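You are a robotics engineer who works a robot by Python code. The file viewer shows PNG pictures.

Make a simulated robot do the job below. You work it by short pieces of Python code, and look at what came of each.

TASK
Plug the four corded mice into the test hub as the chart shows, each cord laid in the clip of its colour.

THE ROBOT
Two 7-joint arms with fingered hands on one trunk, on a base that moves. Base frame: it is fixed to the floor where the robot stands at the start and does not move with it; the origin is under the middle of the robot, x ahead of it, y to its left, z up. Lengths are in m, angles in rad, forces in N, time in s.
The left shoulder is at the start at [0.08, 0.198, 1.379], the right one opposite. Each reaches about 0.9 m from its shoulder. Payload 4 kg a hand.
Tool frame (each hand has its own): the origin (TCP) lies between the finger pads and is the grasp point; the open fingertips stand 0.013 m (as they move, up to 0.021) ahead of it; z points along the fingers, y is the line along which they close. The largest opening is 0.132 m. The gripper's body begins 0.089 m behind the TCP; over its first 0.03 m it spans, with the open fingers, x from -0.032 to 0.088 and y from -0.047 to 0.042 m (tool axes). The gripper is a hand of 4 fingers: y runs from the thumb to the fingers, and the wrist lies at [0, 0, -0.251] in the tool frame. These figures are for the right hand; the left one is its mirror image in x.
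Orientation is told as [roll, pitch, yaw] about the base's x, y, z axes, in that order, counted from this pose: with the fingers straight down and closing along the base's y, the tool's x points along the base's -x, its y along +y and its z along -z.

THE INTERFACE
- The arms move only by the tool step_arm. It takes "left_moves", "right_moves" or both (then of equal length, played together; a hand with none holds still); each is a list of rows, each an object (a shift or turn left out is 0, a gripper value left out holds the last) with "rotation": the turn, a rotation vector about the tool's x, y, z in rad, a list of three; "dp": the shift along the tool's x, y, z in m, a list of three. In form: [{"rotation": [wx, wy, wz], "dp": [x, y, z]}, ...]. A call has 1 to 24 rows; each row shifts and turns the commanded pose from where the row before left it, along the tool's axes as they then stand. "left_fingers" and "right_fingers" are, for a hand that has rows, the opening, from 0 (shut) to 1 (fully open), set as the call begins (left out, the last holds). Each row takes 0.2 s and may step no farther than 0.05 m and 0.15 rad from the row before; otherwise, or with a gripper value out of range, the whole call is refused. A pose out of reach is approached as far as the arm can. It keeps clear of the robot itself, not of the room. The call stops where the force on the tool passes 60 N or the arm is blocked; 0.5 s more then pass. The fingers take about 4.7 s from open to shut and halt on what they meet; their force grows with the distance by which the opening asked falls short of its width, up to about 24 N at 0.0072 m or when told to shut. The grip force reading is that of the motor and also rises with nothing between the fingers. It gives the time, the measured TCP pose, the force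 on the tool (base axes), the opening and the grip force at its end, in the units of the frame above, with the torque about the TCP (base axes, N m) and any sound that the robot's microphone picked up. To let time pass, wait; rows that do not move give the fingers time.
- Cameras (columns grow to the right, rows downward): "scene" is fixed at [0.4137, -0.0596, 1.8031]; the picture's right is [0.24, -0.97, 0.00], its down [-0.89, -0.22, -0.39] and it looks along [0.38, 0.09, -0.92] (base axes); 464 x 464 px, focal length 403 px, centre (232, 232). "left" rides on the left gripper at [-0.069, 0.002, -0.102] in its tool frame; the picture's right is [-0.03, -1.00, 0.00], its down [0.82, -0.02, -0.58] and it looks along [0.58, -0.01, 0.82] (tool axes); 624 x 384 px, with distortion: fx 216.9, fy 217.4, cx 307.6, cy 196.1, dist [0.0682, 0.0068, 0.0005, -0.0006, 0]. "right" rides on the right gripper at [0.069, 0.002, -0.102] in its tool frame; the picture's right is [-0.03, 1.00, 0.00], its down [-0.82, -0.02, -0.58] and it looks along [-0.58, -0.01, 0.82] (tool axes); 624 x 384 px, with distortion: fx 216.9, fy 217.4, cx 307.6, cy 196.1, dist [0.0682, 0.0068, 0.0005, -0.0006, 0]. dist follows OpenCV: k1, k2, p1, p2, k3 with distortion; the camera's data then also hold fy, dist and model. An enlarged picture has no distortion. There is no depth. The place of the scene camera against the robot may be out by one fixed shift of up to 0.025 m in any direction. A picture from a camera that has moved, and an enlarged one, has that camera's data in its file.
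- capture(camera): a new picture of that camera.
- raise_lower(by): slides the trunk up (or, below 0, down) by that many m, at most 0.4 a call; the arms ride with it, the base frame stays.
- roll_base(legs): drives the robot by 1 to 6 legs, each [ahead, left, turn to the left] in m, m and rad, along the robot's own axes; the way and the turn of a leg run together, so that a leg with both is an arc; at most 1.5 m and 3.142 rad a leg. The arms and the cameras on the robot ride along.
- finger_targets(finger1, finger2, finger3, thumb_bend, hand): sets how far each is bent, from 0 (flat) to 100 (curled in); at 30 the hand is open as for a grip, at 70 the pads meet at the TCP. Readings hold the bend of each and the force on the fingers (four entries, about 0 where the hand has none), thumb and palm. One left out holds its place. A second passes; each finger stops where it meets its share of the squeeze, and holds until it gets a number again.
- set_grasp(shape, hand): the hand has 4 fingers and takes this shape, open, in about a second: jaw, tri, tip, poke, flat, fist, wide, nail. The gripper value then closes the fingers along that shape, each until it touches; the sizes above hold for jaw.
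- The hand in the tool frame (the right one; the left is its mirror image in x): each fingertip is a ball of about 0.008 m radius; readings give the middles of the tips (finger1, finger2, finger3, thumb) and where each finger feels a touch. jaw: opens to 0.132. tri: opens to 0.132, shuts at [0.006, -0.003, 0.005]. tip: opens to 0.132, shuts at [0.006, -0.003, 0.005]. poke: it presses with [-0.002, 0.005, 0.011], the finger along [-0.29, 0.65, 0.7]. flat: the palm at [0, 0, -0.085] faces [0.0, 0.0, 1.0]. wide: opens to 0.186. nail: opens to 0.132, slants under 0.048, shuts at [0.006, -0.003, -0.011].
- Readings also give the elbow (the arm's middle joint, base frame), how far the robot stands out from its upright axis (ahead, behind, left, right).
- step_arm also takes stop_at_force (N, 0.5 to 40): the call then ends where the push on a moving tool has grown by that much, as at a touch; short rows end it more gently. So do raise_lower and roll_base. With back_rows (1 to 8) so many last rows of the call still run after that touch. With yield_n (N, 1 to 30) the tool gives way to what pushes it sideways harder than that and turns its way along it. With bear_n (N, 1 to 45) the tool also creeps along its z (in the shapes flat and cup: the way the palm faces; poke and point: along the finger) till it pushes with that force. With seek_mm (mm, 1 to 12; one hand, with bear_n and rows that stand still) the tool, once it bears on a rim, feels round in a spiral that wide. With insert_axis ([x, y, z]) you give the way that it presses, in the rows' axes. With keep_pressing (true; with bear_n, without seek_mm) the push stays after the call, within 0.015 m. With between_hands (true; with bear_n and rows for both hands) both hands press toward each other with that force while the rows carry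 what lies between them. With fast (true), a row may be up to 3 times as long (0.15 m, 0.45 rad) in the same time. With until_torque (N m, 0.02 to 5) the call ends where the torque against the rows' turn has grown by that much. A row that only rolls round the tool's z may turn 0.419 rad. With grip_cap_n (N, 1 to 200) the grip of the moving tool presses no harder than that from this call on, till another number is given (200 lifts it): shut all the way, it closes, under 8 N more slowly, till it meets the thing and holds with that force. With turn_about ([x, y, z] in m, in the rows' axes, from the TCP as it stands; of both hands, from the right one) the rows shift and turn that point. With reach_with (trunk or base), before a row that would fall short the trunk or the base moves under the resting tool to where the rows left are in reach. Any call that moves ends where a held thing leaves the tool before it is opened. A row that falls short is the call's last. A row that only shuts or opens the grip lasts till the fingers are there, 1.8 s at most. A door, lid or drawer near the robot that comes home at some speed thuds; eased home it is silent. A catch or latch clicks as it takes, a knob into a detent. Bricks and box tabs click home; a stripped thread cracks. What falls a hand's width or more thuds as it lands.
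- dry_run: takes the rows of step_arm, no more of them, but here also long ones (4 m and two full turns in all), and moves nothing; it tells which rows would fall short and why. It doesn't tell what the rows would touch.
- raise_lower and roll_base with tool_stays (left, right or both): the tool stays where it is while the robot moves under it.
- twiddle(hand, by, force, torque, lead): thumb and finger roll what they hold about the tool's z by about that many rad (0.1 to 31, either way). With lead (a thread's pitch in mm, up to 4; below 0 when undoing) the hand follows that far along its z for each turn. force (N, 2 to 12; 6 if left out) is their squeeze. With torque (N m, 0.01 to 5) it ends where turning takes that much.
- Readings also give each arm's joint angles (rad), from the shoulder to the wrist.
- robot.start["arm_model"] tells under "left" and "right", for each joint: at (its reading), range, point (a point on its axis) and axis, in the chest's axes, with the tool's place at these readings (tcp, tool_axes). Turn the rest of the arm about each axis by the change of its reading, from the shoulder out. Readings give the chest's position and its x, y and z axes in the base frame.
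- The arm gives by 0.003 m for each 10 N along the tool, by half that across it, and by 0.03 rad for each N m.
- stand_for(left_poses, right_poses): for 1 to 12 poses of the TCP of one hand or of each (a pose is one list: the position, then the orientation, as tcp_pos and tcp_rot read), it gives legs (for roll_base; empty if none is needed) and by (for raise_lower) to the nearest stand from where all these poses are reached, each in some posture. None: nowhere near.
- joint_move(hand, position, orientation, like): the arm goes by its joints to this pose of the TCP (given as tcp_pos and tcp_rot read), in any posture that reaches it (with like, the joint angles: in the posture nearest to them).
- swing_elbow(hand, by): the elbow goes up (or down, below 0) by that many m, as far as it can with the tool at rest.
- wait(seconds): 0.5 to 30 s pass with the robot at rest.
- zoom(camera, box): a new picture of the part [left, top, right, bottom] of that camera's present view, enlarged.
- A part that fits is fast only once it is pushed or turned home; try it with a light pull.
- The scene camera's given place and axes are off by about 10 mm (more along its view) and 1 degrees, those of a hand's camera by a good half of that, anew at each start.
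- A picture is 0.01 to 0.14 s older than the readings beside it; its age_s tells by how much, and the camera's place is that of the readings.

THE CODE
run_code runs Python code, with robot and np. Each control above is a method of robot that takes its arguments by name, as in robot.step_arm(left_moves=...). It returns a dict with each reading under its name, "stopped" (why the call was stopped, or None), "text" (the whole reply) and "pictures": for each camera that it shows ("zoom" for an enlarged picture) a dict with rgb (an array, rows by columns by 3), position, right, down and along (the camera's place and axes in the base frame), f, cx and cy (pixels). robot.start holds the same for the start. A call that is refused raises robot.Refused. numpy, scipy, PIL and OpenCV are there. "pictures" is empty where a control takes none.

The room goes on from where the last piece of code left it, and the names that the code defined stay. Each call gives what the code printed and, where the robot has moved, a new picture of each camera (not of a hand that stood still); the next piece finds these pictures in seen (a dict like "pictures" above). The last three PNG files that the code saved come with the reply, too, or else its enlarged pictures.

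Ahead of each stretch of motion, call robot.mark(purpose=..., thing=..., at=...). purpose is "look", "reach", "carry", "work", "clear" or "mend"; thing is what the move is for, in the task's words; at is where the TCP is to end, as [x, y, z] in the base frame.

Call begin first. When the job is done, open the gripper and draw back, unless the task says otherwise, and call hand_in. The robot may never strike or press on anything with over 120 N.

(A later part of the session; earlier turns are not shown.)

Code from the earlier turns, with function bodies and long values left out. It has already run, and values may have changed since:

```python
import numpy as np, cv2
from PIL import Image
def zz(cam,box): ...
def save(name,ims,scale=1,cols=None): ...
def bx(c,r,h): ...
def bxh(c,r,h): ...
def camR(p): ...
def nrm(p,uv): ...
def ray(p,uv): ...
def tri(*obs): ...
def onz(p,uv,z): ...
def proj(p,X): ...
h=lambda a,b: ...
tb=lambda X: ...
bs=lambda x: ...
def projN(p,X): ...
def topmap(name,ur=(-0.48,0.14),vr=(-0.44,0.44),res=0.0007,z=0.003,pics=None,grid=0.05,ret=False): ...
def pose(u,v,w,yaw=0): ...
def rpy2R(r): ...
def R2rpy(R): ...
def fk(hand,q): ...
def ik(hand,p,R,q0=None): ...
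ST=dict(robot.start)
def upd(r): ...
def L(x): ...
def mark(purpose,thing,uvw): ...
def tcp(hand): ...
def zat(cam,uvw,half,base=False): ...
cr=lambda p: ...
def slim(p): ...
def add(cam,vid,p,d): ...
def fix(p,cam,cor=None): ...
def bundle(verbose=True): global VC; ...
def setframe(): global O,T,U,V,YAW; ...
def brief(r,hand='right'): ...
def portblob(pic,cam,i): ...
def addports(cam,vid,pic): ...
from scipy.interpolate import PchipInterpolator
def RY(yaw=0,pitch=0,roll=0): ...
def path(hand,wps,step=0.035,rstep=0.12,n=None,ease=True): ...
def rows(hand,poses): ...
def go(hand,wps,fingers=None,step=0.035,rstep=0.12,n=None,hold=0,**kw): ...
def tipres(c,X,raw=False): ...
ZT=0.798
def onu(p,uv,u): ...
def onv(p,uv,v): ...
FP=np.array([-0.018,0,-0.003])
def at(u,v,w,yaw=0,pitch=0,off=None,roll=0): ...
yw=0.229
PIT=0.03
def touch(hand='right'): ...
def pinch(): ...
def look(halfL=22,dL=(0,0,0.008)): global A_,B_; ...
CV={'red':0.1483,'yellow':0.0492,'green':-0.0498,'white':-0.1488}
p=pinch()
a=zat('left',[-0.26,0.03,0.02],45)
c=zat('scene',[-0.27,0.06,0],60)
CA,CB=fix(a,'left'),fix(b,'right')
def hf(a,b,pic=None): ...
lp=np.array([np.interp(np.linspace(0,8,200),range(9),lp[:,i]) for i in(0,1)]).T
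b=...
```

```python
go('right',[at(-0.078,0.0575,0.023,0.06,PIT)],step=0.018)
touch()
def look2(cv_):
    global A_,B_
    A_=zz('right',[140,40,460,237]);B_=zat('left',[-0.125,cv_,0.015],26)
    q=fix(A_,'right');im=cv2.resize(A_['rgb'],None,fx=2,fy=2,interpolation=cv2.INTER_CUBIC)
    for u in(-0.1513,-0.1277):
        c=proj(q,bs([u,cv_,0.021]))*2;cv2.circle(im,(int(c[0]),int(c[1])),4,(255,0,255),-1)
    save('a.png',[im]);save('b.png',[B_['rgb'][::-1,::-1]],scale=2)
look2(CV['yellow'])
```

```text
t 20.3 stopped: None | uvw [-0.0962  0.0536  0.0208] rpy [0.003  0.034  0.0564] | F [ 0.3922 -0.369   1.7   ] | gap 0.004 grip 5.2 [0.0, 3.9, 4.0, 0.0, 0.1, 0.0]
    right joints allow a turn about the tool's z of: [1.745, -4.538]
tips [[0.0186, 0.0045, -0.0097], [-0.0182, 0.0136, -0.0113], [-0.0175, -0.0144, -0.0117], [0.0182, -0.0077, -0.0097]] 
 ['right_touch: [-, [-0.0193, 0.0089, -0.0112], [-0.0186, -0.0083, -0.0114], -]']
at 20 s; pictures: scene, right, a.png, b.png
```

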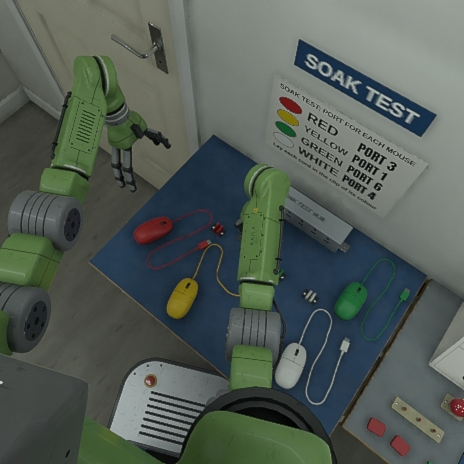

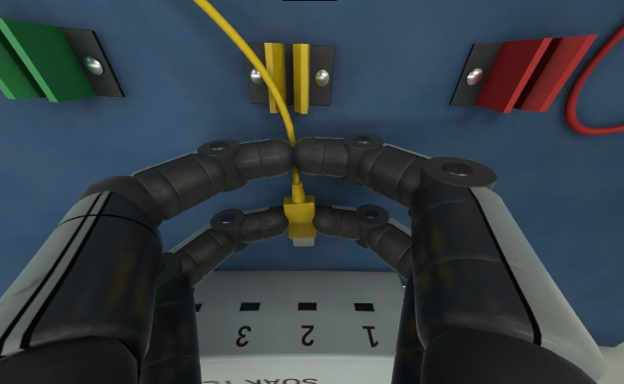

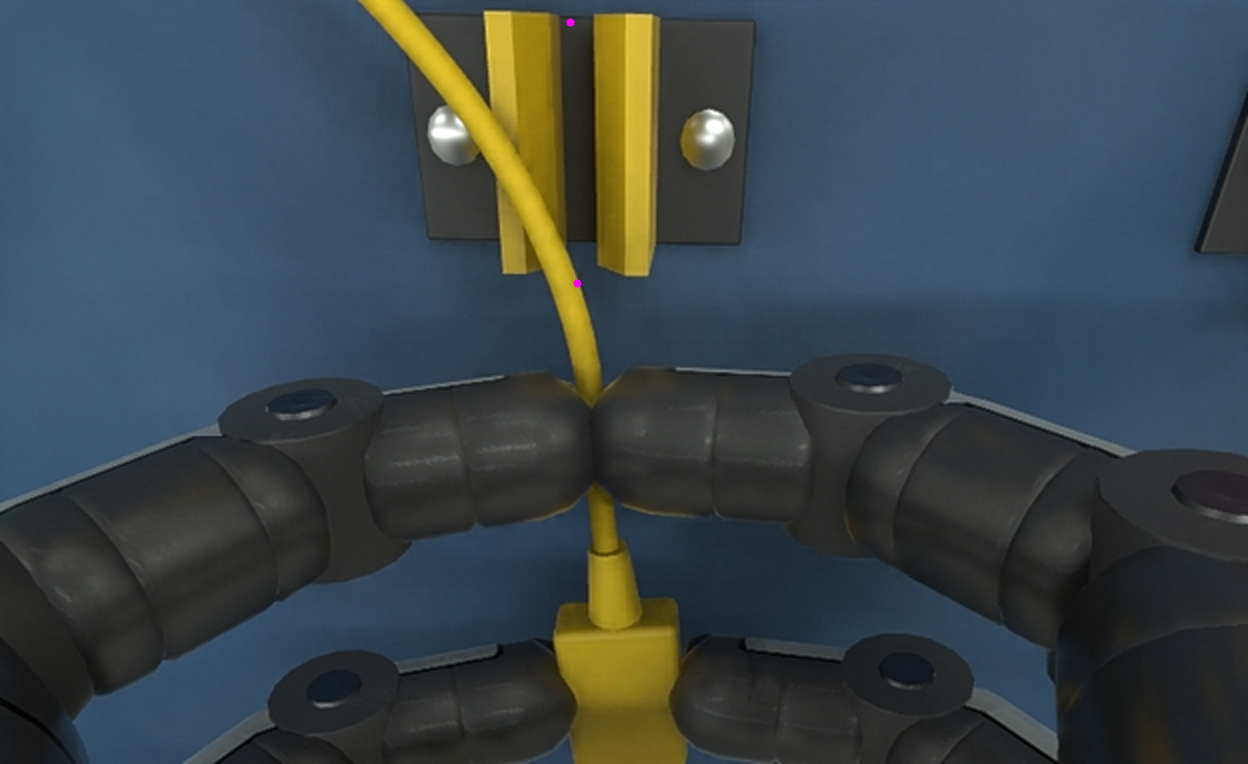

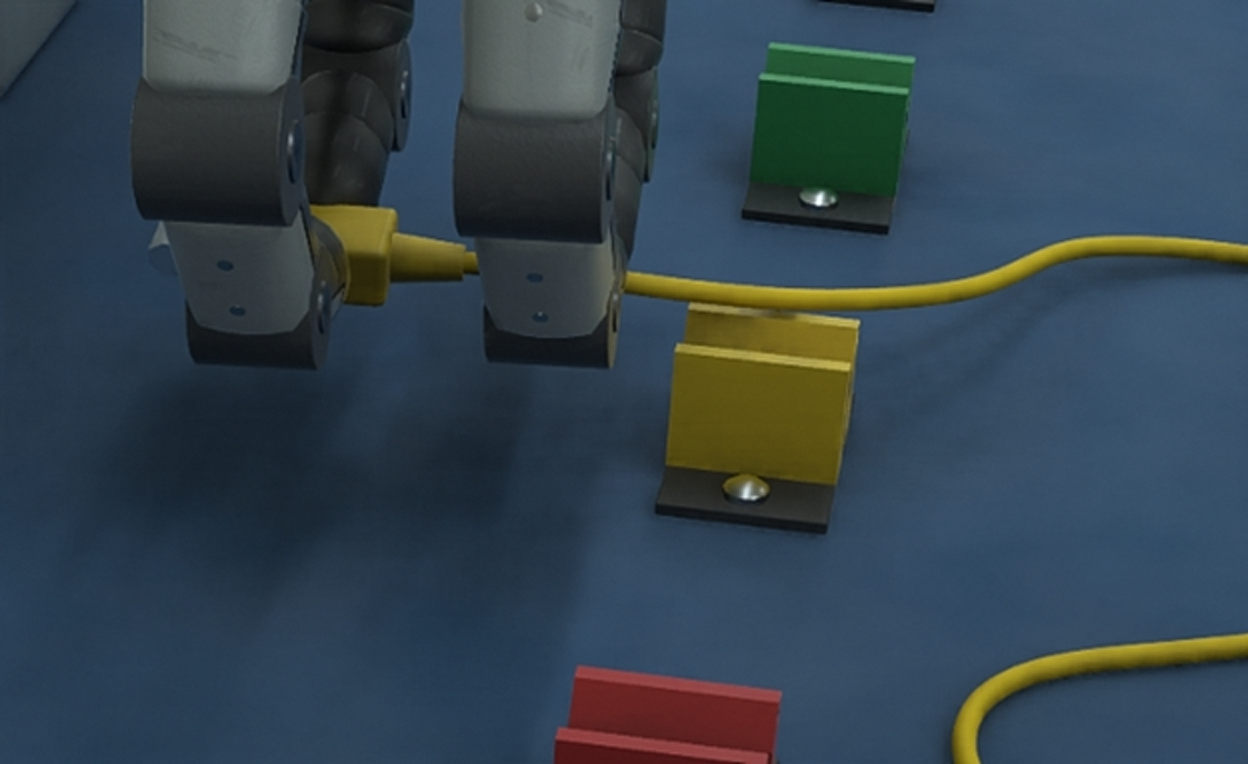

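```python
import time
from scipy.interpolate import CubicSpline
from scipy.linalg import solveh_banded, cho_factor, cho_solve
SC0=slim(robot.start['pictures']['scene'])
def m0(c,r,w=0.0016):
    y=-0.420744;Uo=np.array([np.cos(y),np.sin(y),0]);Vo=np.array([-np.sin(y),np.cos(y),0])
    X=np.array([0.8871,-0.1095,0.804])+Uo*(0.14-r*0.0007)+Vo*(0.44-c*0.0007)
    return tb(onz(fix(SC0,'scene'),proj(SC0,X),ZT+w))
PX={'yellow':[(469,608),(464,580),(457,550),(452,520),(451,495),(456,470),(468,457),(485,452),(503,457),(517,472),(527,500),(534,530),(538,560),(545,585),(551,610),(552,640),(556,670),(565,697),(578,718),(593,731),(608,733),(625,726),(637,710),(639,692),(635,665),(628,635),(619,603),(610,572),(602,545)],
'red':[(257,479),(270,450),(285,418),(300,388),(317,368),(340,359),(360,366),(372,384),(375,403),(368,430),(355,462),(338,498),(322,522),(306,555),(292,590),(281,622),(283,643),(297,661),(317,667),(337,660),(352,640),(367,606),(382,567),(394,535),(405,508)],
'green':[(966,241),(965,200),(966,160),(970,125),(982,104),(1002,97),(1023,104),(1037,125),(1042,160),(1045,200),(1041,235),(1036,270),(1034,305),(1037,340),(1043,372),(1057,392),(1076,398),(1095,391),(1107,372),(1111,340),(1112,310),(1109,260),(1108,213)],
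'white':[(908,556),(899,520),(890,480),(885,445),(889,420),(902,407),(918,403),(938,409),(953,424),(963,448),(968,475),(975,500),(979,540),(982,580),(990,615),(1002,650),(1018,675),(1040,685),(1059,679),(1070,660),(1069,630),(1060,590),(1049,545),(1039,497)]}
MC={'red':(222,551),'yellow':(485,682),'green':(967,317),'white':(923,631)}
NN=57;CORD={};MOUSE={}
for k,v in PX.items():
    P=np.array([m0(*a) for a in v]);P[0]=m0(*v[0],0.008);P[1,2]=0.006;P[2,2]=0.003;P[-1]=m0(*v[-1],0.004)
    s=np.r_[0,np.cumsum(np.linalg.norm(np.diff(P,axis=0),axis=1))];CORD[k]=CubicSpline(s,P)(np.linspace(0,s[-1],NN))
    c=m0(*MC[k],0.012);d=P[0,:2]-c[:2];MOUSE[k]=(c[:2],np.arctan2(d[1],d[0]));print(k,s[-1],P[0],P[-1],MOUSE[k])
RC=0.0016
def sdf(P):
    # nearest of the clips' walls, the mice and the hub
    cv_=np.array(list(CV.values()));dv=np.abs(P[:,1:2]-cv_).min(1);du=np.abs(P[:,0]+0.1395)-0.0118;w=P[:,2]
    a=np.maximum(0.00225-dv,dv-0.009);ch=(-(dv-0.00225)*0.0046+(w-0.0143)*0.0032)/0.0056
    q=np.stack([np.maximum(a,ch),du,w-0.019],1);d=np.linalg.norm(np.maximum(q,0),axis=1)+np.minimum(q.max(1),0)
    for c,y in MOUSE.values():
        e=P[:,:2]-c;x=e@[np.cos(y),np.sin(y)];z=e@[-np.sin(y),np.cos(y)]
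        d=np.minimum(d,np.sqrt(np.maximum(np.abs(x)-0.02,0)**2+z**2+np.maximum(w-0.007,0)**2)-0.028)
    q=np.stack([-P[:,0],np.abs(P[:,1])-0.135,w-0.06],1);d=np.minimum(d,np.linalg.norm(np.maximum(q,0),axis=1)+np.minimum(q.max(1),0))
    return np.minimum(d,0.097-P[:,0])
D1=np.diff(np.eye(NN),axis=0);D2=np.diff(D1,axis=0)
SUB=3;Am=np.array([np.eye(NN)[i]*(1-j/SUB)+np.eye(NN)[i+1]*j/SUB for i in range(2,NN-2) for j in range(SUB)])
def simstep(x,end,dirv,l,B=1.3e-4,mu=0.8,muc=0.5,it=14,other=None,state=None):
    x0=x.copy();x=x.copy();tgt=np.array([end-dirv*l,end]);free=np.arange(6,3*NN-6)
    ks=3e4;kc=3e3;Kb=np.kron(B/l**3*D2.T@D2,np.eye(3));ii=np.arange(NN)
    def dist(P):
        d=sdf(P)
        if other is not None: d=np.minimum(d,np.linalg.norm(P[:,None]-other[None],axis=2).min(1)-RC)
        return d
    Ng,Nc=state if state is not None else (np.where(x[:,2]<RC+3e-4,l,0.),np.zeros(len(Am)))
    for k in range(it):
        H=np.zeros((NN,3,NN,3));gr=(Kb@x.ravel()).reshape(-1,3);gr[:,2]+=l
        e=D1@x;ln=np.linalg.norm(e,axis=1);t=e/ln[:,None];f=ks*(ln-l);gr+=D1.T@(f[:,None]*t)
        tt=t[:,:,None]*t[:,None,:];Hs=ks*tt+(np.maximum(f,0)/ln)[:,None,None]*(np.eye(3)-tt)
        H[ii[:-1],:,ii[:-1],:]+=Hs;H[ii[1:],:,ii[1:],:]+=Hs;H[ii[:-1],:,ii[1:],:]-=Hs;H[ii[1:],:,ii[:-1],:]-=Hs
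        pen=np.maximum(RC-x[:,2],0);gr[:,2]-=100*pen;H[ii,2,ii,2]+=100*(pen>0)
        Ng=0.7*Ng+0.3*np.minimum(100*pen,8*l)
        dx=x-x0;cf=mu*Ng/np.sqrt((dx[:,:2]**2).sum(1)+(1e-5+(1e-3*0.4**k))**2)
        gr[:,:2]+=cf[:,None]*dx[:,:2];H[ii,0,ii,0]+=cf;H[ii,1,ii,1]+=cf
        gr+=0.3*dx;H=H.reshape(3*NN,3*NN)+Kb+np.eye(3*NN)*(0.3+1.0);gr=gr.ravel()
        P=Am@x;d=dist(P);pen=np.maximum(RC-d,0);Nc=0.8*Nc+0.2*np.minimum(kc*pen,2)
        m=np.where((pen>0)|(Nc>1e-3))[0]
        if len(m):
            n=np.stack([dist(P[m]+1e-5*np.eye(3)[j])-d[m] for j in range(3)],1);n/=np.linalg.norm(n,axis=1,keepdims=True)+1e-12
            for j,nn in zip(m,n):
                a=np.nonzero(Am[j])[0];idx=(3*a[:,None]+np.arange(3)).ravel();J=np.kron(Am[j,a],np.eye(3));Pt=np.eye(3)-np.outer(nn,nn)
                dt=Pt@(Am[j]@dx);c=muc*Nc[j]/np.sqrt(dt@dt+(5e-5+1e-3*0.4**k)**2)
                gr[idx]+=J.T@(-kc*pen[j]*nn+c*dt);H[np.ix_(idx,idx)]+=J.T@(kc*(1 if pen[j]>0 else 0.2)*np.outer(nn,nn)+c*Pt)@J
        db=(tgt-x[-2:]).ravel();rhs=-gr[6:-6]-H[6:-6,-6:]@db;Hf=H[6:-6,6:-6]
        ab=np.zeros((9,len(rhs)))
        for j in range(9): ab[j,:len(rhs)-j]=np.diagonal(Hf,-j)
        s=solveh_banded(ab,rhs,lower=True,check_finite=False);mx=np.abs(s).max()
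        if mx>0.003: s*=0.003/mx
        x[2:-2]+=s.reshape(-1,3);x[-2:]=tgt
    return x,(Ng,Nc)
LEN={k:np.linalg.norm(np.diff(v,axis=0),axis=1).mean() for k,v in CORD.items()}
def plugend(w):
    d=np.array([np.cos(w[3]),np.sin(w[3]),0]);return np.array(w[:3])+[0,0,0.004]-0.0195*d,d
def sim(k,x,wps,ds=0.0012,**kw):
    wps=np.array(wps,float);seg=np.linalg.norm(np.diff(wps,axis=0)*[1,1,1,0.03],axis=1)+1e-6;s=np.r_[0,np.cumsum(seg)]
    f=PchipInterpolator(s,wps);out=[];st=None
    for i in range(len(seg)):
        for t in np.linspace(s[i],s[i+1],int(seg[i]/ds)+2)[1:]:
            x,st=simstep(x,*plugend(f(t)),LEN[k],state=st,**kw)
        out.append(x)
    return out
def draw(name,curves,res=0.0008,ur=(-0.43,0.11),vr=(-0.38,0.38)):
    im=np.full((int((ur[1]-ur[0])/res),int((vr[1]-vr[0])/res),3),(50,80,110),np.uint8)
    f=lambda u,v:(int((vr[1]-v)/res),int((ur[1]-u)/res))
    col={'red':(220,50,50),'yellow':(230,200,40),'green':(50,200,90),'white':(240,240,240)}
    cv2.rectangle(im,f(0,0.135),f(0.06,-0.135),(150,150,150),-1)
    for v in np.arange(-0.1,0.11,0.04): cv2.rectangle(im,f(0,v+0.006),f(0.01,v-0.006),(0,0,0),-1)
    for k in CV:
        for s_ in(1,-1): cv2.rectangle(im,f(-0.1277,CV[k]+s_*0.00225),f(-0.1513,CV[k]+s_*0.009),col[k],-1)
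        c,y=MOUSE[k];cv2.ellipse(im,f(*c),(int(0.028/res),int(0.05/res)),-np.degrees(y),0,360,col[k],-1)
    for k,x,th in curves: cv2.polylines(im,[np.array([f(*p[:2]) for p in x],np.int32)],False,col.get(k,(255,0,255)),th,cv2.LINE_AA)
    Image.fromarray(im).save(name)
def atclip(k,x,us=(-0.1277,-0.1395,-0.1513)):
    o=[]
    for u in us:
        i=[i for i in range(len(x)-1) if (x[i,0]-u)*(x[i+1,0]-u)<=0]
        c=[x[j]+(x[j+1]-x[j])*(u-x[j,0])/(x[j+1,0]-x[j,0]) for j in i]
        if c: p=min(c,key=lambda p:abs(p[1]-CV[k]));o.append((round(float(p[1]-CV[k])*1000,1),round(float(p[2])*1000,1)))
    return o
t0=time.time();cur=[]
wy=[(-0.2253,0.0228,0,0.229),(-0.2253,0.0228,0.016,0.229),(-0.205,0.032,0.027,0.21),(-0.18,0.047,0.028,0.12),(-0.078,0.0546,0.023,0.075)]
for B,mu in [(1.3e-4,0.8),(0.7e-4,0.8),(0.7e-4,0.4)]:
    o=sim('yellow',CORD['yellow'],wy,B=B,mu=mu);print(B,mu,time.time()-t0,'\n',o[2][-8],atclip('yellow',o[3]));cur+=[('yellow',o[3],1)]
pr=fix(robot.capture(camera='right')['pictures']['right'],'right');ps=fix(zat('scene',[-0.24,0.04,0],50),'scene')
save('b.png',[ps],scale=2);draw('a.png',cur+[(k,CORD[k],2) for k in CORD])
im=cv2.resize(ps['rgb'],None,fx=2,fy=2)
for (k,x,_),c in zip(cur,[(255,0,255),(0,255,255),(255,255,255)]): cv2.polylines(im,[np.array([proj(ps,bs(p))*2 for p in x],np.int32)],False,c,1,cv2.LINE_AA)
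save('b.png',[im])
pl=fix(zat('left',[-0.2,0.02,0],50),'left');im=cv2.resize(pl['rgb'],None,fx=2,fy=2)
for (k,x,_),c in zip(cur,[(255,0,255),(0,255,255),(255,255,255)]): cv2.polylines(im,[np.array([proj(pl,bs(p))*2 for p in x],np.int32)],False,c,1,cv2.LINE_AA)
save('c.png',[im[::-1,::-1]])
```

```text
yellow 0.5019180593662593 [-0.2887  0.1108  0.008 ] [-0.2438  0.0193  0.004 ] (array([-0.3407,  0.0984]), np.float64(0.2327403199029155))
red 0.49556625797561843 [-0.199   0.2584  0.008 ] [-0.2181  0.1568  0.004 ] (array([-0.2502,  0.2806]), np.float64(-0.40922439225225465))
green 0.4999650461043901 [-0.0313 -0.2347  0.008 ] [-0.0095 -0.3347  0.004 ] (array([-0.0863, -0.235 ]), np.float64(0.005219234622280527))
white 0.4999866827898189 [-0.2521 -0.1941  0.008 ] [-0.2097 -0.2859  0.004 ] (array([-0.305 , -0.2043]), np.float64(0.1898204858273038))
0.00013 0.8 0.6525740623474121 
 [-0.2553  0.0242  0.0153] [(0.8, 23.9), (-1.1, 21.3), (-3.7, 18.3)]
7e-05 0.8 1.296029806137085 
 [-0.2548  0.0255  0.0124] [(1.3, 22.7), (0.0, 19.5), (-1.8, 16.0)]
7e-05 0.4 1.945439338684082 
 [-0.254   0.0244  0.0119] [(1.5, 22.7), (0.2, 19.5), (-1.8, 16.0)]
at 20 s; pictures: a.png, b.png, c.png
```

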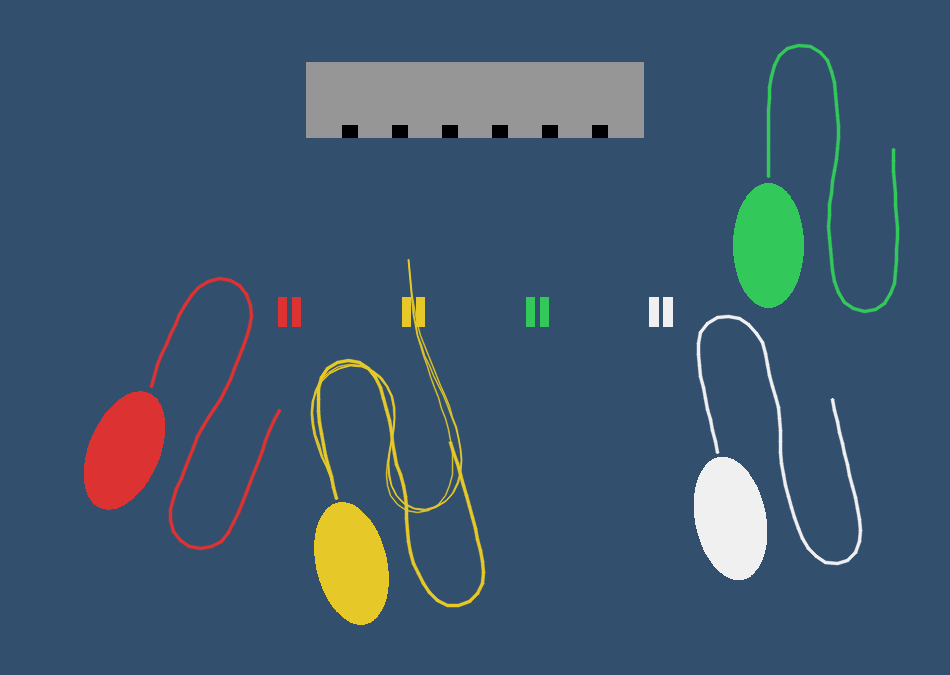

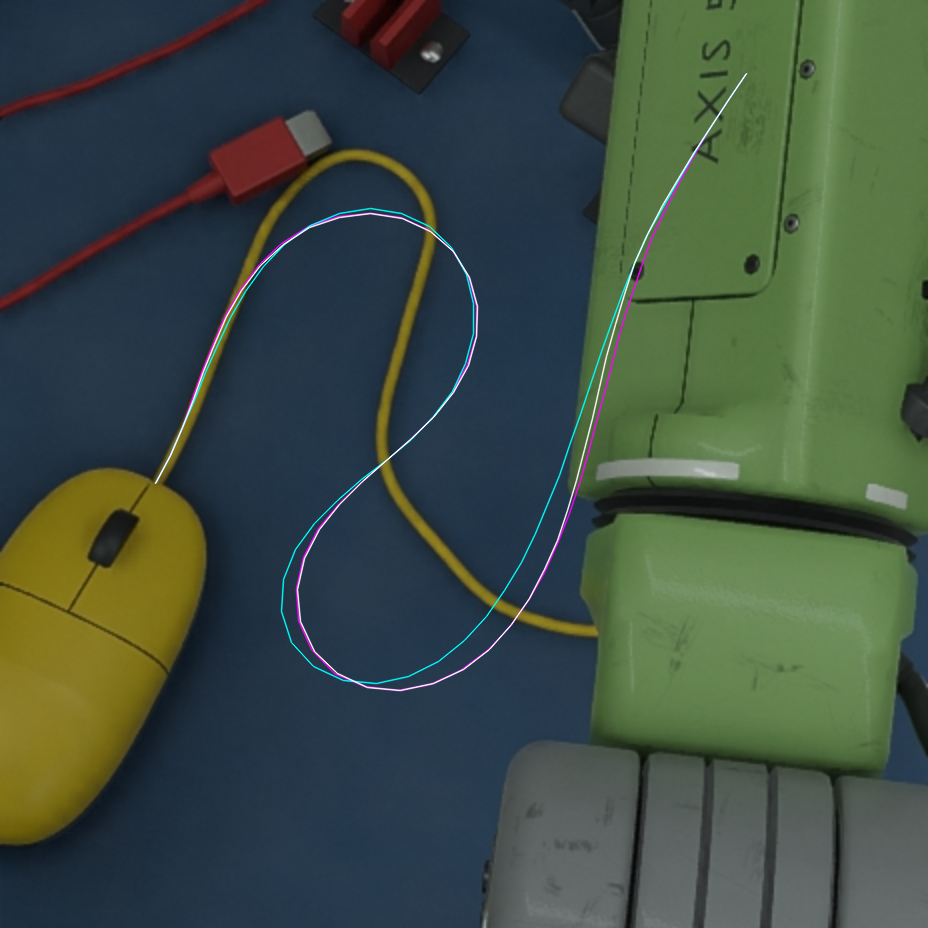

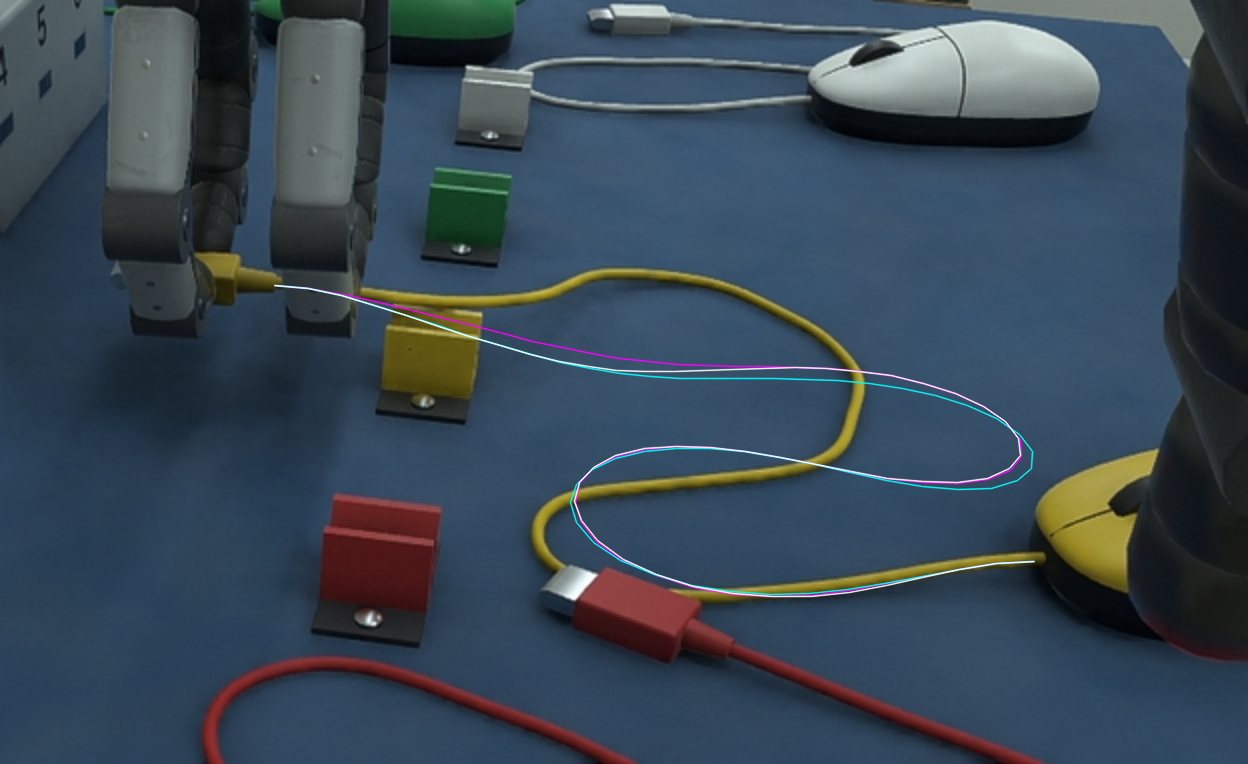

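```python
import inspect
from scipy.ndimage import gaussian_filter1d
TH0={}
for k,x in CORD.items():
    e=np.diff(x,axis=0);TH0[k]=np.diff(np.unwrap(np.arctan2(e[:,1],e[:,0])))
TM=np.mean(list(TH0.values()),0);print((TM/LEN['white']).round(0))
def simstep(x,end,dirv,l,B=2e-4,mu=0.8,muc=0.5,it=14,other=None,state=None,fr=1.0):
    x0=x.copy();x=x.copy();tgt=np.array([end-dirv*l,end])
    ks=3e4;kc=3e3;Kb=np.kron(B/l**3*D2.T@D2,np.eye(3));ii=np.arange(NN)
    def dist(P):
        d=sdf(P)
        if other is not None: d=np.minimum(d,np.linalg.norm(P[:,None]-other[None],axis=2).min(1)-RC)
        return d
    Ng,Nc=state if state is not None else (np.where(x[:,2]<RC+3e-4,l,0.),np.zeros(len(Am)))
    for k in range(it):
        H=np.zeros((NN,3,NN,3));gr=(Kb@x.ravel()).reshape(-1,3);gr[:,2]+=l
        e=D1@x;ln=np.linalg.norm(e,axis=1);t=e/ln[:,None];f=ks*(ln-l);gr+=D1.T@(f[:,None]*t)
        M=np.r_[0,B/l*fr*TM,0];dM=np.diff(M);ge=dM[:,None]*np.stack([-e[:,1],e[:,0],0*ln],1)/l**2;gr+=D1.T@ge
        tt=t[:,:,None]*t[:,None,:];Hs=ks*tt+(np.maximum(f,0)/ln)[:,None,None]*(np.eye(3)-tt)
        H[ii[:-1],:,ii[:-1],:]+=Hs;H[ii[1:],:,ii[1:],:]+=Hs;H[ii[:-1],:,ii[1:],:]-=Hs;H[ii[1:],:,ii[:-1],:]-=Hs
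        pen=np.maximum(RC-x[:,2],0);gr[:,2]-=100*pen;H[ii,2,ii,2]+=100*(pen>0)
        Ng=0.7*Ng+0.3*np.minimum(100*pen,8*l)
        dx=x-x0;cf=mu*Ng/np.sqrt((dx[:,:2]**2).sum(1)+(1e-5+(1e-3*0.4**k))**2)
        gr[:,:2]+=cf[:,None]*dx[:,:2];H[ii,0,ii,0]+=cf;H[ii,1,ii,1]+=cf
        gr+=0.3*dx;H=H.reshape(3*NN,3*NN)+Kb+np.eye(3*NN)*(0.3+1.0);gr=gr.ravel()
        P=Am@x;d=dist(P);pen=np.maximum(RC-d,0);Nc=0.8*Nc+0.2*np.minimum(kc*pen,2)
        m=np.where((pen>0)|(Nc>1e-3))[0]
        if len(m):
            n=np.stack([dist(P[m]+1e-5*np.eye(3)[j])-d[m] for j in range(3)],1);n/=np.linalg.norm(n,axis=1,keepdims=True)+1e-12
            for j,nn in zip(m,n):
                a=np.nonzero(Am[j])[0];idx=(3*a[:,None]+np.arange(3)).ravel();J=np.kron(Am[j,a],np.eye(3));Pt=np.eye(3)-np.outer(nn,nn)
                dt=Pt@(Am[j]@dx);c=muc*Nc[j]/np.sqrt(dt@dt+(5e-5+1e-3*0.4**k)**2)
                gr[idx]+=J.T@(-kc*pen[j]*nn+c*dt);H[np.ix_(idx,idx)]+=J.T@(kc*(1 if pen[j]>0 else 0.2)*np.outer(nn,nn)+c*Pt)@J
        db=(tgt-x[-2:]).ravel();rhs=-gr[6:-6]-H[6:-6,-6:]@db;Hf=H[6:-6,6:-6]
        ab=np.zeros((9,len(rhs)))
        for j in range(9): ab[j,:len(rhs)-j]=np.diagonal(Hf,-j)
        s=solveh_banded(ab,rhs,lower=True,check_finite=False);mx=np.abs(s).max()
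        if mx>0.003: s*=0.003/mx
        x[2:-2]+=s.reshape(-1,3);x[-2:]=tgt
    return x,(Ng,Nc)
obsP=np.array([tb(onz(pl,hf(*uv),ZT+RC)) for uv in [(610,274),(680,279),(740,294),(800,324),(845,358),(859,390),(845,440),(815,464),(750,476),(650,486),(560,502),(538,535)]]);print(obsP[:,:2].T)
def dense(x,n=6): return CubicSpline(np.arange(len(x)),x)(np.linspace(0,len(x)-1,len(x)*n))
res=[]
for B in(1.3e-4,2.5e-4,4e-4,7e-4):
    for mu in(0.3,0.6,1.0):
        for fr in(0.7,1.0):
            o=sim('yellow',CORD['yellow'],wy,B=B,mu=mu,fr=fr);e=np.linalg.norm(obsP[:,None]-dense(o[3])[None],axis=2).min(1).mean()
            e2=np.linalg.norm(dense(o[2])-[-0.2625,0.0226,0.0209],axis=1).min()
            print(B,mu,fr,round(e,4),round(e2,4),atclip('yellow',o[3]));res.append((e+e2,B,mu,fr,o[3]))
res.sort(key=lambda a:a[0])
im=cv2.resize(pl['rgb'],None,fx=2,fy=2)
for r_,c in zip(res,[(255,0,255),(0,255,255),(255,255,255)]): print(r_[:4]);cv2.polylines(im,[np.array([proj(pl,bs(p))*2 for p in r_[4]],np.int32)],False,c,1,cv2.LINE_AA)
save('c.png',[im[::-1,::-1]])
```

```text
[ -3.  -2.  -2.  -1.  -1.  -2.  -5.  -9. -14. -25. -40. -45. -44. -43. -38. -32. -25. -17.  -7.  -1.  -0.  -2.  -5.  -4.  -3.  -2.   0.   0.   2.
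   5.   6.   4.   3.   5.  11.  17.  25.  38.  45.  46.  46.  43.  35.  20.   9.   3.   2.   2.   2.   1.   1.  -0.  -1.  -2.  -3.]
[[-0.1862 -0.2076 -0.2258 -0.2429 -0.2546 -0.2571 -0.2512 -0.2426 -0.2258 -0.2008 -0.179  -0.1747]
 [-0.0351 -0.0372 -0.0313 -0.0152  0.0037  0.0224  0.0519  0.0666  0.0768  0.088   0.101   0.1171]]
0.00013 0.3 0.7 0.0127 0.0079 [(-2.4, 24.2), (-7.5, 21.5), (-14.0, 17.6)]
0.00013 0.3 1.0 0.0138 0.0076 [(-2.4, 24.2), (-7.4, 21.5), (-14.1, 17.6)]
0.00013 0.6 0.7 0.0176 0.0075 [(-0.9, 24.9), (-4.2, 23.0), (-8.2, 20.5)]
0.00013 0.6 1.0 0.0172 0.0074 [(-1.0, 24.9), (-4.4, 23.0), (-8.6, 20.6)]
0.00013 1.0 0.7 0.0201 0.0074 [(0.4, 24.3), (-1.7, 22.0), (-4.6, 19.3)]
0.00013 1.0 1.0 0.0191 0.0075 [(0.0, 24.5), (-2.4, 22.4), (-5.5, 19.8)]
0.00025 0.3 0.7 0.0051 0.0035 [(-4.0, 23.2), (-11.3, 19.4), (-21.0, 14.9)]
0.00025 0.3 1.0 0.0097 0.0028 [(-4.1, 23.1), (-11.4, 19.4), (-21.5, 14.9)]
0.00025 0.6 0.7 0.012 0.0031 [(-2.9, 24.0), (-8.5, 21.1), (-15.5, 17.4)]
0.00025 0.6 1.0 0.013 0.0024 [(-2.9, 23.9), (-8.5, 21.0), (-15.7, 17.4)]
0.00025 1.0 0.7 0.016 0.003 [(-1.9, 24.5), (-6.3, 22.1), (-11.7, 19.1)]
0.00025 1.0 1.0 0.0152 0.0027 [(-1.9, 24.5), (-6.3, 22.1), (-11.8, 19.1)]
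0.0004 0.3 0.7 0.0083 0.0035 [(-4.9, 23.8), (-13.4, 20.6), (-25.2, 16.5)]
0.0004 0.3 1.0 0.0133 0.0055 [(-4.9, 24.1), (-13.2, 21.2), (-25.0, 17.5)]
0.0004 0.6 0.7 0.0071 0.0029 [(-3.8, 23.9), (-10.6, 21.0), (-19.7, 17.3)]
0.0004 0.6 1.0 0.009 0.0035 [(-3.8, 24.1), (-10.7, 21.3), (-19.9, 17.8)]
0.0004 1.0 0.7 0.0118 0.0025 [(-2.7, 24.1), (-8.2, 21.3), (-15.2, 18.0)]
0.0004 1.0 1.0 0.0129 0.0031 [(-2.7, 24.2), (-8.2, 21.6), (-15.3, 18.4)]
0.0007 0.3 0.7 0.012 0.0114 [(-5.4, 25.3), (-14.6, 23.4), (-27.4, 20.8)]
0.0007 0.3 1.0 0.0167 0.0193 [(-5.2, 25.9), (-14.0, 24.8), (-26.6, 23.2)]
0.0007 0.6 0.7 0.0066 0.0097 [(-4.9, 24.9), (-13.2, 22.8), (-24.7, 19.9)]
0.0007 0.6 1.0 0.0117 0.0113 [(-4.7, 25.4), (-12.7, 23.6), (-23.8, 21.3)]
0.0007 1.0 0.7 0.0061 0.0095 [(-4.0, 24.8), (-11.2, 22.6), (-20.8, 19.8)]
0.0007 1.0 1.0 0.0087 0.01 [(-3.9, 25.1), (-10.9, 23.2), (-20.5, 20.7)]
(np.float64(0.008677390296642376), 0.00025, 0.3, 0.7)
(np.float64(0.00996235903272065), 0.0004, 0.6, 0.7)
(np.float64(0.011856040529011309), 0.0004, 0.3, 0.7)
at 20 s; pictures: c.png
```

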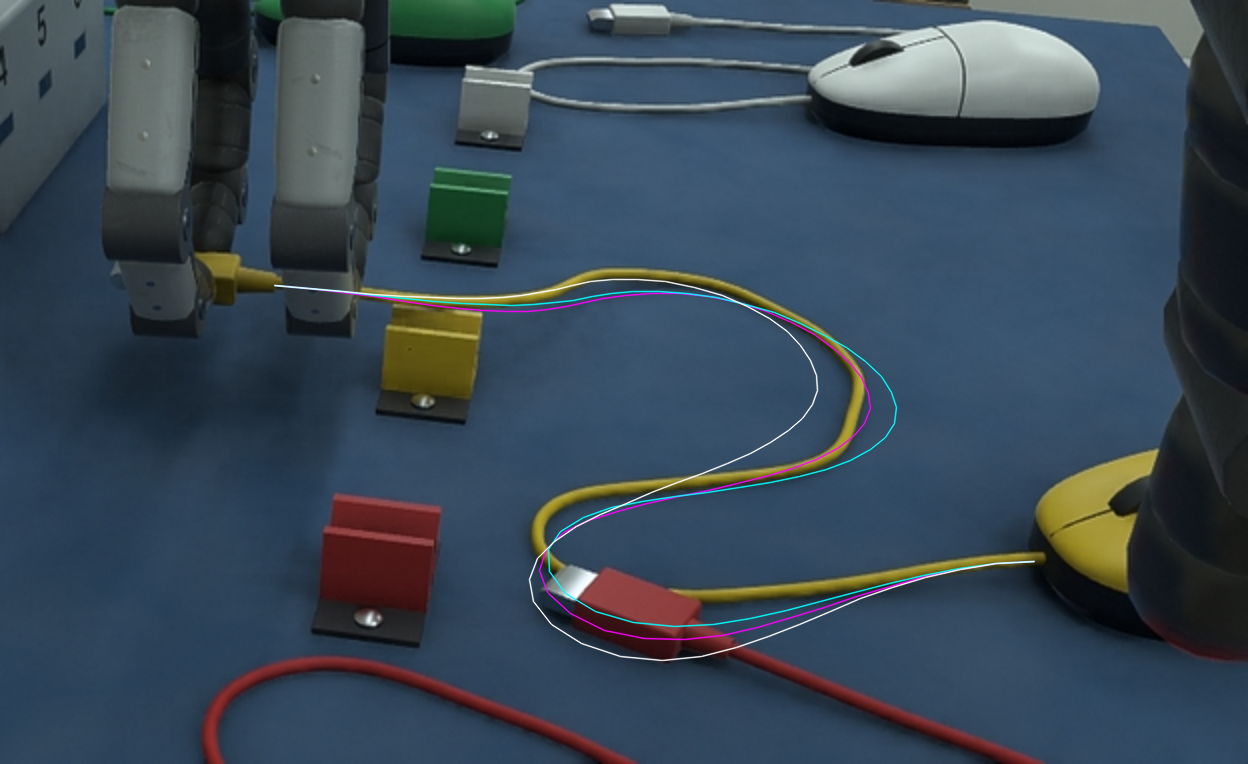

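```python
PAR=dict(B=3e-4,mu=0.6,fr=0.8)
xy=sim('yellow',CORD['yellow'],wy,**PAR)[-1];print(atclip('yellow',xy))
def laypose(k,yaw,dv,w,gap=0.0135):
    # rear finger pair just beyond the clip's hub-side end
    d=np.array([np.cos(yaw),np.sin(yaw)]);rv=CV[k]+dv
    ru=max(-0.1277+(gap-(rv-(CV[k]+s*0.009))*d[1])/d[0] for s in(1,-1))
    return (ru+0.036*d[0],rv+0.036*d[1],w,yaw)
for yaw in(-0.35,-0.5,-0.65):
    for dv in(-0.004,0,0.004):
        a=laypose('yellow',yaw,dv,0.022);b=laypose('yellow',yaw*0.8,dv,0.003)
        o=sim('yellow',xy,[wy[-1],a,b,(-0.05,0.075,0.008,0.2),(-0.032,0.1,0.028,0),(-0.015,0.1,0.028,0)],**PAR)
        print(yaw,dv,np.round(a,4),atclip('yellow',o[0]),atclip('yellow',o[1]),atclip('yellow',o[-1]))
```

```text
[(-3.1, 23.7), (-8.9, 20.6), (-16.7, 16.8)]
-0.35 -0.004 [-0.0777  0.0329  0.022  -0.35  ] [(-6.9, 22.6), (-10.8, 19.6), (-17.2, 16.0)] [(-8.0, 19.9), (-13.4, 24.2), (-21.1, 25.7)] [(-47.5, 2.1), (-52.0, 1.6), (-52.9, 1.4)]
-0.35 0 [-0.0762  0.0369  0.022  -0.35  ] [(-4.3, 23.1), (-9.3, 20.6), (-16.6, 17.3)] [(-1.5, 15.7), (-5.2, 20.2), (-11.9, 22.4)] [(-47.1, 2.1), (-51.7, 1.6), (-52.6, 1.4)]
-0.35 0.004 [-0.0748  0.0409  0.022  -0.35  ] [(-1.7, 23.3), (-7.9, 20.9), (-16.2, 17.7)] [(-0.6, 16.1), (-6.6, 20.8), (-15.2, 22.9)] [(-47.1, 2.1), (-51.6, 1.6), (-52.6, 1.4)]
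-0.5 -0.004 [-0.078   0.0279  0.022  -0.5   ] [(-6.3, 22.8), (-10.0, 20.1), (-16.2, 16.7)] [(-6.9, 20.4), (-12.0, 24.5), (-19.5, 25.9)] [(-47.4, 2.1), (-51.9, 1.6), (-52.8, 1.4)]
-0.5 0 [-0.0758  0.0319  0.022  -0.5   ] [(-4.4, 22.8), (-9.7, 20.2), (-17.4, 16.9)] [(-1.6, 16.3), (-6.0, 20.6), (-13.1, 22.6)] [(-47.1, 2.1), (-51.6, 1.6), (-52.6, 1.4)]
-0.5 0.004 [-0.0736  0.0359  0.022  -0.5   ] [(-1.7, 23.1), (-7.8, 20.9), (-16.6, 17.7)] [(-0.2, 16.2), (-5.9, 20.5), (-14.8, 22.3)] [(-47.0, 2.1), (-51.6, 1.6), (-52.5, 1.4)]
-0.65 -0.004 [-0.0783  0.0234  0.022  -0.65  ] [(-5.7, 22.8), (-9.7, 20.3), (-16.1, 17.1)] [(-2.0, 16.4), (-4.7, 19.9), (-10.4, 21.5)] [(-47.0, 2.1), (-51.5, 1.6), (-52.5, 1.4)]
-0.65 0 [-0.0752  0.0274  0.022  -0.65  ] [(-4.3, 22.6), (-9.7, 20.2), (-18.0, 17.0)] [(-2.2, 17.1), (-7.1, 21.2), (-15.1, 22.7)] [(-47.1, 2.1), (-51.6, 1.6), (-52.6, 1.4)]
-0.65 0.004 [-0.0722  0.0314  0.022  -0.65  ] [(-1.8, 22.8), (-8.4, 20.6), (-17.8, 17.5)] [(0.2, 16.3), (-5.7, 20.3), (-15.2, 21.7)] [(-47.0, 2.1), (-51.5, 1.6), (-52.5, 1.4)]
at 20 s; pictures: none, as the robot has not moved
```

```python
def simstep(x,end,dirv,l,B=2e-4,mu=0.8,muc=0.5,it=12,other=None,state=None,fr=1.0,guide=0):
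    x0=x.copy();x=x.copy();tgt=np.array([end-dirv*l,end]);side=np.array([-dirv[1],dirv[0],0])
    ks=3e4;kc=3e3;Kb=np.kron(B/l**3*D2.T@D2,np.eye(3));ii=np.arange(NN)
    def dist(P):
        d=sdf(P)
        if other is not None: d=np.minimum(d,other.query(P)[0]-RC)
        return d
    Ng,Nc=state if state is not None else (np.where(x[:,2]<RC+3e-4,l,0.),np.zeros(len(Am)))
    for k in range(it):
        H=np.zeros((NN,3,NN,3));gr=(Kb@x.ravel()).reshape(-1,3);gr[:,2]+=l
        e=D1@x;ln=np.linalg.norm(e,axis=1);t=e/ln[:,None];f=ks*(ln-l);gr+=D1.T@(f[:,None]*t)
        M=np.r_[0,B/l*fr*TM,0];dM=np.diff(M);ge=dM[:,None]*np.stack([-e[:,1],e[:,0],0*ln],1)/l**2;gr+=D1.T@ge
        tt=t[:,:,None]*t[:,None,:];Hs=ks*tt+(np.maximum(f,0)/ln)[:,None,None]*(np.eye(3)-tt)
        H[ii[:-1],:,ii[:-1],:]+=Hs;H[ii[1:],:,ii[1:],:]+=Hs;H[ii[:-1],:,ii[1:],:]-=Hs;H[ii[1:],:,ii[:-1],:]-=Hs
        if guide: gr[-3]+=guide*((x[-3]-end)@side)*side;H[NN-3,:,NN-3,:]+=guide*np.outer(side,side)
        pen=np.maximum(RC-x[:,2],0);gr[:,2]-=100*pen;H[ii,2,ii,2]+=100*(pen>0)
        Ng=0.7*Ng+0.3*np.minimum(100*pen,8*l)
        dx=x-x0;cf=mu*Ng/np.sqrt((dx[:,:2]**2).sum(1)+(1e-5+(1e-3*0.4**k))**2)
        gr[:,:2]+=cf[:,None]*dx[:,:2];H[ii,0,ii,0]+=cf;H[ii,1,ii,1]+=cf
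        gr+=0.3*dx;H=H.reshape(3*NN,3*NN)+Kb+np.eye(3*NN)*(0.3+1.0);gr=gr.ravel()
        P=Am@x;d=dist(P);pen=np.maximum(RC-d,0);Nc=0.8*Nc+0.2*np.minimum(kc*pen,2)
        m=np.where((pen>0)|(Nc>1e-3))[0]
        if len(m):
            n=np.stack([dist(P[m]+1e-5*np.eye(3)[j])-d[m] for j in range(3)],1);n/=np.linalg.norm(n,axis=1,keepdims=True)+1e-12
            for j,nn in zip(m,n):
                a=np.nonzero(Am[j])[0];idx=(3*a[:,None]+np.arange(3)).ravel();J=np.kron(Am[j,a],np.eye(3));Pt=np.eye(3)-np.outer(nn,nn)
                dt=Pt@(Am[j]@dx);c=muc*Nc[j]/np.sqrt(dt@dt+(5e-5+1e-3*0.4**k)**2)
                gr[idx]+=J.T@(-kc*pen[j]*nn+c*dt);H[np.ix_(idx,idx)]+=J.T@(kc*(1 if pen[j]>0 else 0.2)*np.outer(nn,nn)+c*Pt)@J
        db=(tgt-x[-2:]).ravel();rhs=-gr[6:-6]-H[6:-6,-6:]@db;Hf=H[6:-6,6:-6]
        ab=np.zeros((9,len(rhs)))
        for j in range(9): ab[j,:len(rhs)-j]=np.diagonal(Hf,-j)
        s=solveh_banded(ab,rhs,lower=True,check_finite=False);mx=np.abs(s).max()
        if mx>0.003: s*=0.003/mx
        x[2:-2]+=s.reshape(-1,3);x[-2:]=tgt
    return x,(Ng,Nc)
PARS=[dict(B=3e-4,mu=0.5,fr=0.8,guide=0),dict(B=3e-4,mu=0.45,fr=0.8,guide=2e3)]
XY=[sim('yellow',CORD['yellow'],wy,**P)[-1] for P in PARS];print([atclip('yellow',x) for x in XY])
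t0=time.time()
for sw in(0.0,0.03,0.05,0.07):
  for hh in(0.03,0.05):
    for yaw in(-0.4,-0.7):
        a=laypose('yellow',yaw,0.0,0.026);b=laypose('yellow',yaw*0.6,0,0.003)
        s=(-0.075,0.0546+sw,hh,yaw*0.5);print(sw,hh,yaw,end=' ')
        for P,x in zip(PARS,XY):
            o=sim('yellow',x,[wy[-1],s,a,b],**P);print('|',atclip('yellow',o[1])[::2],atclip('yellow',o[2])[-1],end=' ')
        print()
print(time.time()-t0)
```

```text
[[(-3.5, 23.6), (-9.9, 20.3), (-18.4, 16.4)], [(-1.4, 24.2), (-7.0, 21.4), (-15.0, 17.8)]]
0.0 0.03 -0.4 | [(-3.4, 25.1), (-17.3, 16.3)] (-13.9, 22.7) | [(0.1, 26.1), (-12.0, 19.2)] (-12.5, 22.8) 
0.0 0.03 -0.7 | [(4.0, 25.4), (-3.3, 19.0)] (-3.8, 18.5) | [(6.0, 23.8), (-2.5, 16.3)] (-8.8, 20.9) 
0.0 0.05 -0.4 | [(-3.7, 24.7), (-19.1, 15.3)] (-16.6, 24.0) | [(0.1, 26.1), (-13.0, 18.6)] (-13.4, 23.1) 
0.0 0.05 -0.7 | [(-2.0, 24.6), (-17.6, 16.8)] (-16.6, 23.1) | [(4.0, 25.9), (-7.9, 20.3)] (-11.0, 21.5) 
0.03 0.03 -0.4 | [(-3.8, 24.6), (-20.2, 14.8)] (-17.8, 24.3) | [(8.4, 25.4), (10.4, 16.5)] (-8.8, 21.2) 
0.03 0.03 -0.7 | [(11.1, 23.0), (10.1, 14.3)] (10.5, 9.5) | [(13.1, 22.2), (10.1, 12.2)] (10.6, 10.1) 
0.03 0.05 -0.4 | [(-4.2, 24.5), (-22.1, 14.2)] (-20.9, 25.6) | [(-0.5, 25.6), (-16.3, 17.1)] (-15.3, 23.4) 
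0.03 0.05 -0.7 | [(-2.0, 24.6), (-19.6, 16.0)] (-17.8, 23.4) | [(6.9, 24.5), (-1.9, 17.2)] (-10.0, 21.3) 
0.05 0.03 -0.4 | [(9.1, 25.5), (10.3, 16.5)] (-4.0, 27.0) | [(8.6, 25.2), (10.2, 15.7)] (-9.4, 21.5) 
0.05 0.03 -0.7 | [(13.0, 22.4), (10.1, 12.2)] (10.5, 9.2) | [(13.0, 21.8), (10.0, 11.6)] (10.6, 9.9) 
0.05 0.05 -0.4 | [(-4.5, 24.3), (-24.3, 13.4)] (-25.6, 26.7) | [(-0.4, 25.7), (-16.8, 16.9)] (-15.9, 23.6) 
0.05 0.05 -0.7 | [(5.3, 25.9), (-4.3, 19.1)] (-17.5, 23.4) | [(13.7, 24.8), (10.5, 16.2)] (10.6, 10.8) 
0.07 0.03 -0.4 | [(9.2, 25.2), (10.1, 15.8)] (-3.5, 27.2) | [(8.6, 25.2), (10.2, 15.5)] (-8.8, 21.3) 
0.07 0.03 -0.7 | [(13.0, 22.2), (10.0, 12.0)] (10.5, 9.2) | [(13.0, 21.7), (10.0, 11.5)] (10.6, 9.9) 
0.07 0.05 -0.4 | [(-4.6, 24.3), (-24.8, 13.2)] (-26.9, 27.2) | [(-0.4, 25.7), (-16.8, 16.9)] (-15.8, 23.6) 
0.07 0.05 -0.7 | [(12.7, 25.1), (10.6, 17.0)] (10.5, 10.4) | [(13.7, 24.4), (10.3, 15.4)] (10.6, 10.6) 
27.015289068222046
at 20 s; pictures: none, as the robot has not moved
```

```python
import os;print(os.cpu_count())
P1=PARS[1];t0=time.time()
def ok(k,x):
    c=atclip(k,x);return len(c)==3 and all(abs(a)<2.5 and b<15 for a,b in c)
for yaw in(-0.6,-0.8,-1.0):
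  for dv in(-0.012,-0.008,-0.004,0.0):
    a=laypose('yellow',yaw,dv,0.024);o=sim('yellow',XY[1],[wy[-1],(-0.076,0.05,0.029,yaw*0.5),a],**P1);print(yaw,dv,np.round(a,3),atclip('yellow',o[-1]))
    for y2,dv2,fw in[(yaw,dv,0),(yaw,dv-0.004,0.006)]:
        b=np.array(laypose('yellow',y2,dv2,0.002))+[fw,0,0,0]
        o2=sim('yellow',o[-1],[a,b],**P1);print('      ',atclip('yellow',o2[-1]),ok('yellow',o2[-1]))
print(time.time()-t0)
```

```text
2
-0.6 -0.012 [-0.084  0.017  0.024 -0.6  ] [(-7.8, 25.2), (-7.9, 22.5), (-11.6, 19.0)]
       [(-10.4, 5.7), (-12.6, 5.0), (-18.2, 4.0)] False
       [(-12.4, 4.3), (-14.2, 3.3), (-19.3, 2.4)] False
-0.6 -0.008 [-0.081  0.021  0.024 -0.6  ] [(-1.2, 24.9), (-0.5, 22.1), (-3.4, 18.5)]
       [(-0.8, 12.1), (-0.3, 15.5), (-3.3, 18.2)] False
       [(-2.7, 16.5), (-2.8, 19.6), (-7.6, 20.6)] False
-0.6 -0.004 [-0.078  0.025  0.024 -0.6  ] [(2.2, 24.2), (1.4, 21.2), (-2.8, 17.5)]
       [(0.6, 11.8), (0.2, 14.8), (-2.6, 17.1)] False
       [(-0.1, 12.2), (0.4, 15.3), (-2.9, 17.6)] False
-0.6 0.0 [-0.075  0.029  0.024 -0.6  ] [(5.2, 23.6), (3.3, 20.7), (-2.7, 17.1)]
       [(1.6, 15.4), (-1.9, 19.0), (-9.2, 20.8)] False
       [(0.6, 12.8), (-0.1, 15.5), (-3.2, 17.6)] False
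-0.8 -0.012 [-0.086  0.011  0.024 -0.8  ] [(-2.3, 24.2), (-0.5, 20.7), (-2.6, 16.6)]
       [(-1.7, 15.2), (-0.7, 18.1), (-3.7, 19.2)] False
       [(-3.4, 17.2), (-2.2, 20.9), (-6.2, 22.3)] False
-0.8 -0.008 [-0.082  0.015  0.024 -0.8  ] [(1.9, 23.4), (2.4, 20.1), (-1.3, 16.1)]
       [(0.1, 12.2), (0.4, 15.0), (-2.6, 16.7)] False
       [(-0.6, 12.0), (0.5, 14.7), (-2.4, 16.6)] False
-0.8 -0.004 [-0.078  0.019  0.024 -0.8  ] [(5.2, 22.9), (3.7, 19.7), (-2.1, 15.9)]
       [(1.5, 15.4), (0.5, 17.3), (-3.1, 17.7)] False
       [(0.9, 14.7), (0.2, 16.9), (-3.4, 17.9)] False
-0.8 0.0 [-0.074  0.023  0.024 -0.8  ] [(6.3, 22.4), (3.6, 19.8), (-2.4, 16.7)]
       [(2.4, 17.2), (-2.8, 19.9), (-12.0, 20.7)] False
       [(1.6, 15.6), (0.4, 17.0), (-3.2, 17.0)] False
-1.0 -0.012 [-0.088  0.007  0.024 -1.   ] [(0.8, 22.8), (2.0, 19.4), (-1.8, 15.3)]
       [(-0.9, 11.1), (0.6, 13.6), (-1.5, 15.5)] False
       [(-0.7, 13.1), (0.7, 15.2), (-2.1, 16.0)] False
-1.0 -0.008 [-0.082  0.011  0.024 -1.   ] [(4.3, 22.3), (3.0, 19.4), (-2.2, 15.9)]
       [(2.0, 16.3), (0.3, 18.7), (-4.7, 19.8)] False
       [(0.9, 15.0), (0.7, 17.0), (-2.9, 17.7)] False
-1.0 -0.004 [-0.075  0.015  0.024 -1.   ] [(7.6, 22.6), (4.7, 20.2), (-2.1, 17.3)]
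       [(4.2, 19.3), (1.0, 20.5), (-5.4, 19.8)] False
       [(1.9, 16.4), (-2.2, 19.3), (-10.4, 21.0)] False
-1.0 0.0 [-0.069  0.019  0.024 -1.   ] [(7.8, 22.1), (4.2, 20.1), (-3.3, 17.4)]
       [(6.7, 20.2), (3.3, 20.3), (-3.6, 17.9)] False
       [(4.9, 19.8), (2.3, 20.0), (-3.8, 18.0)] False
7.801910877227783
at 20 s; pictures: none, as the robot has not moved
```

```python
def A4(w,dy=0.0): return at(w[0],w[1],w[2],w[3]-dy,PIT)
a=laypose('yellow',-0.6,-0.005,0.024)
robot.mark(purpose='work',thing='yellow cord into the yellow clip',at=L(A4(laypose('yellow',-0.6,-0.005,0.003))[0]))
go('right',[A4((-0.076,0.05,0.029,-0.3),0.02),A4(a,0.02)],step=0.012,rstep=0.1)
def look2(cv_):
    global A_,B_
    A_=zz('right',[140,10,460,207]);B_=zat('left',[-0.135,cv_,0.015],30)
    save('a.png',[A_],scale=2);save('b.png',[B_['rgb'][::-1,::-1]],scale=2)
touch();look2(CV['yellow'])
```

```text
t 22.4 stopped: None | uvw [-0.094   0.036   0.0214] rpy [-0.001   0.031  -0.6196] | F [ 0.0485  0.1328 -0.8   ] | gap 0.004 grip 4.9 [0.1, 3.9, 4.0, 0.0, 0.0, 0.0]
    right joints allow a turn about the tool's z of: [1.047, -5.061]
tips [[0.0186, 0.0045, -0.0097], [-0.0182, 0.0136, -0.0113], [-0.0175, -0.0144, -0.0117], [0.0182, -0.008, -0.0115]] 
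 ['right_touch: [-, [-0.0191, 0.0084, -0.0115], [-0.0178, -0.0082, -0.0107], -]']
at 22 s; pictures: scene, right, a.png, b.png
```

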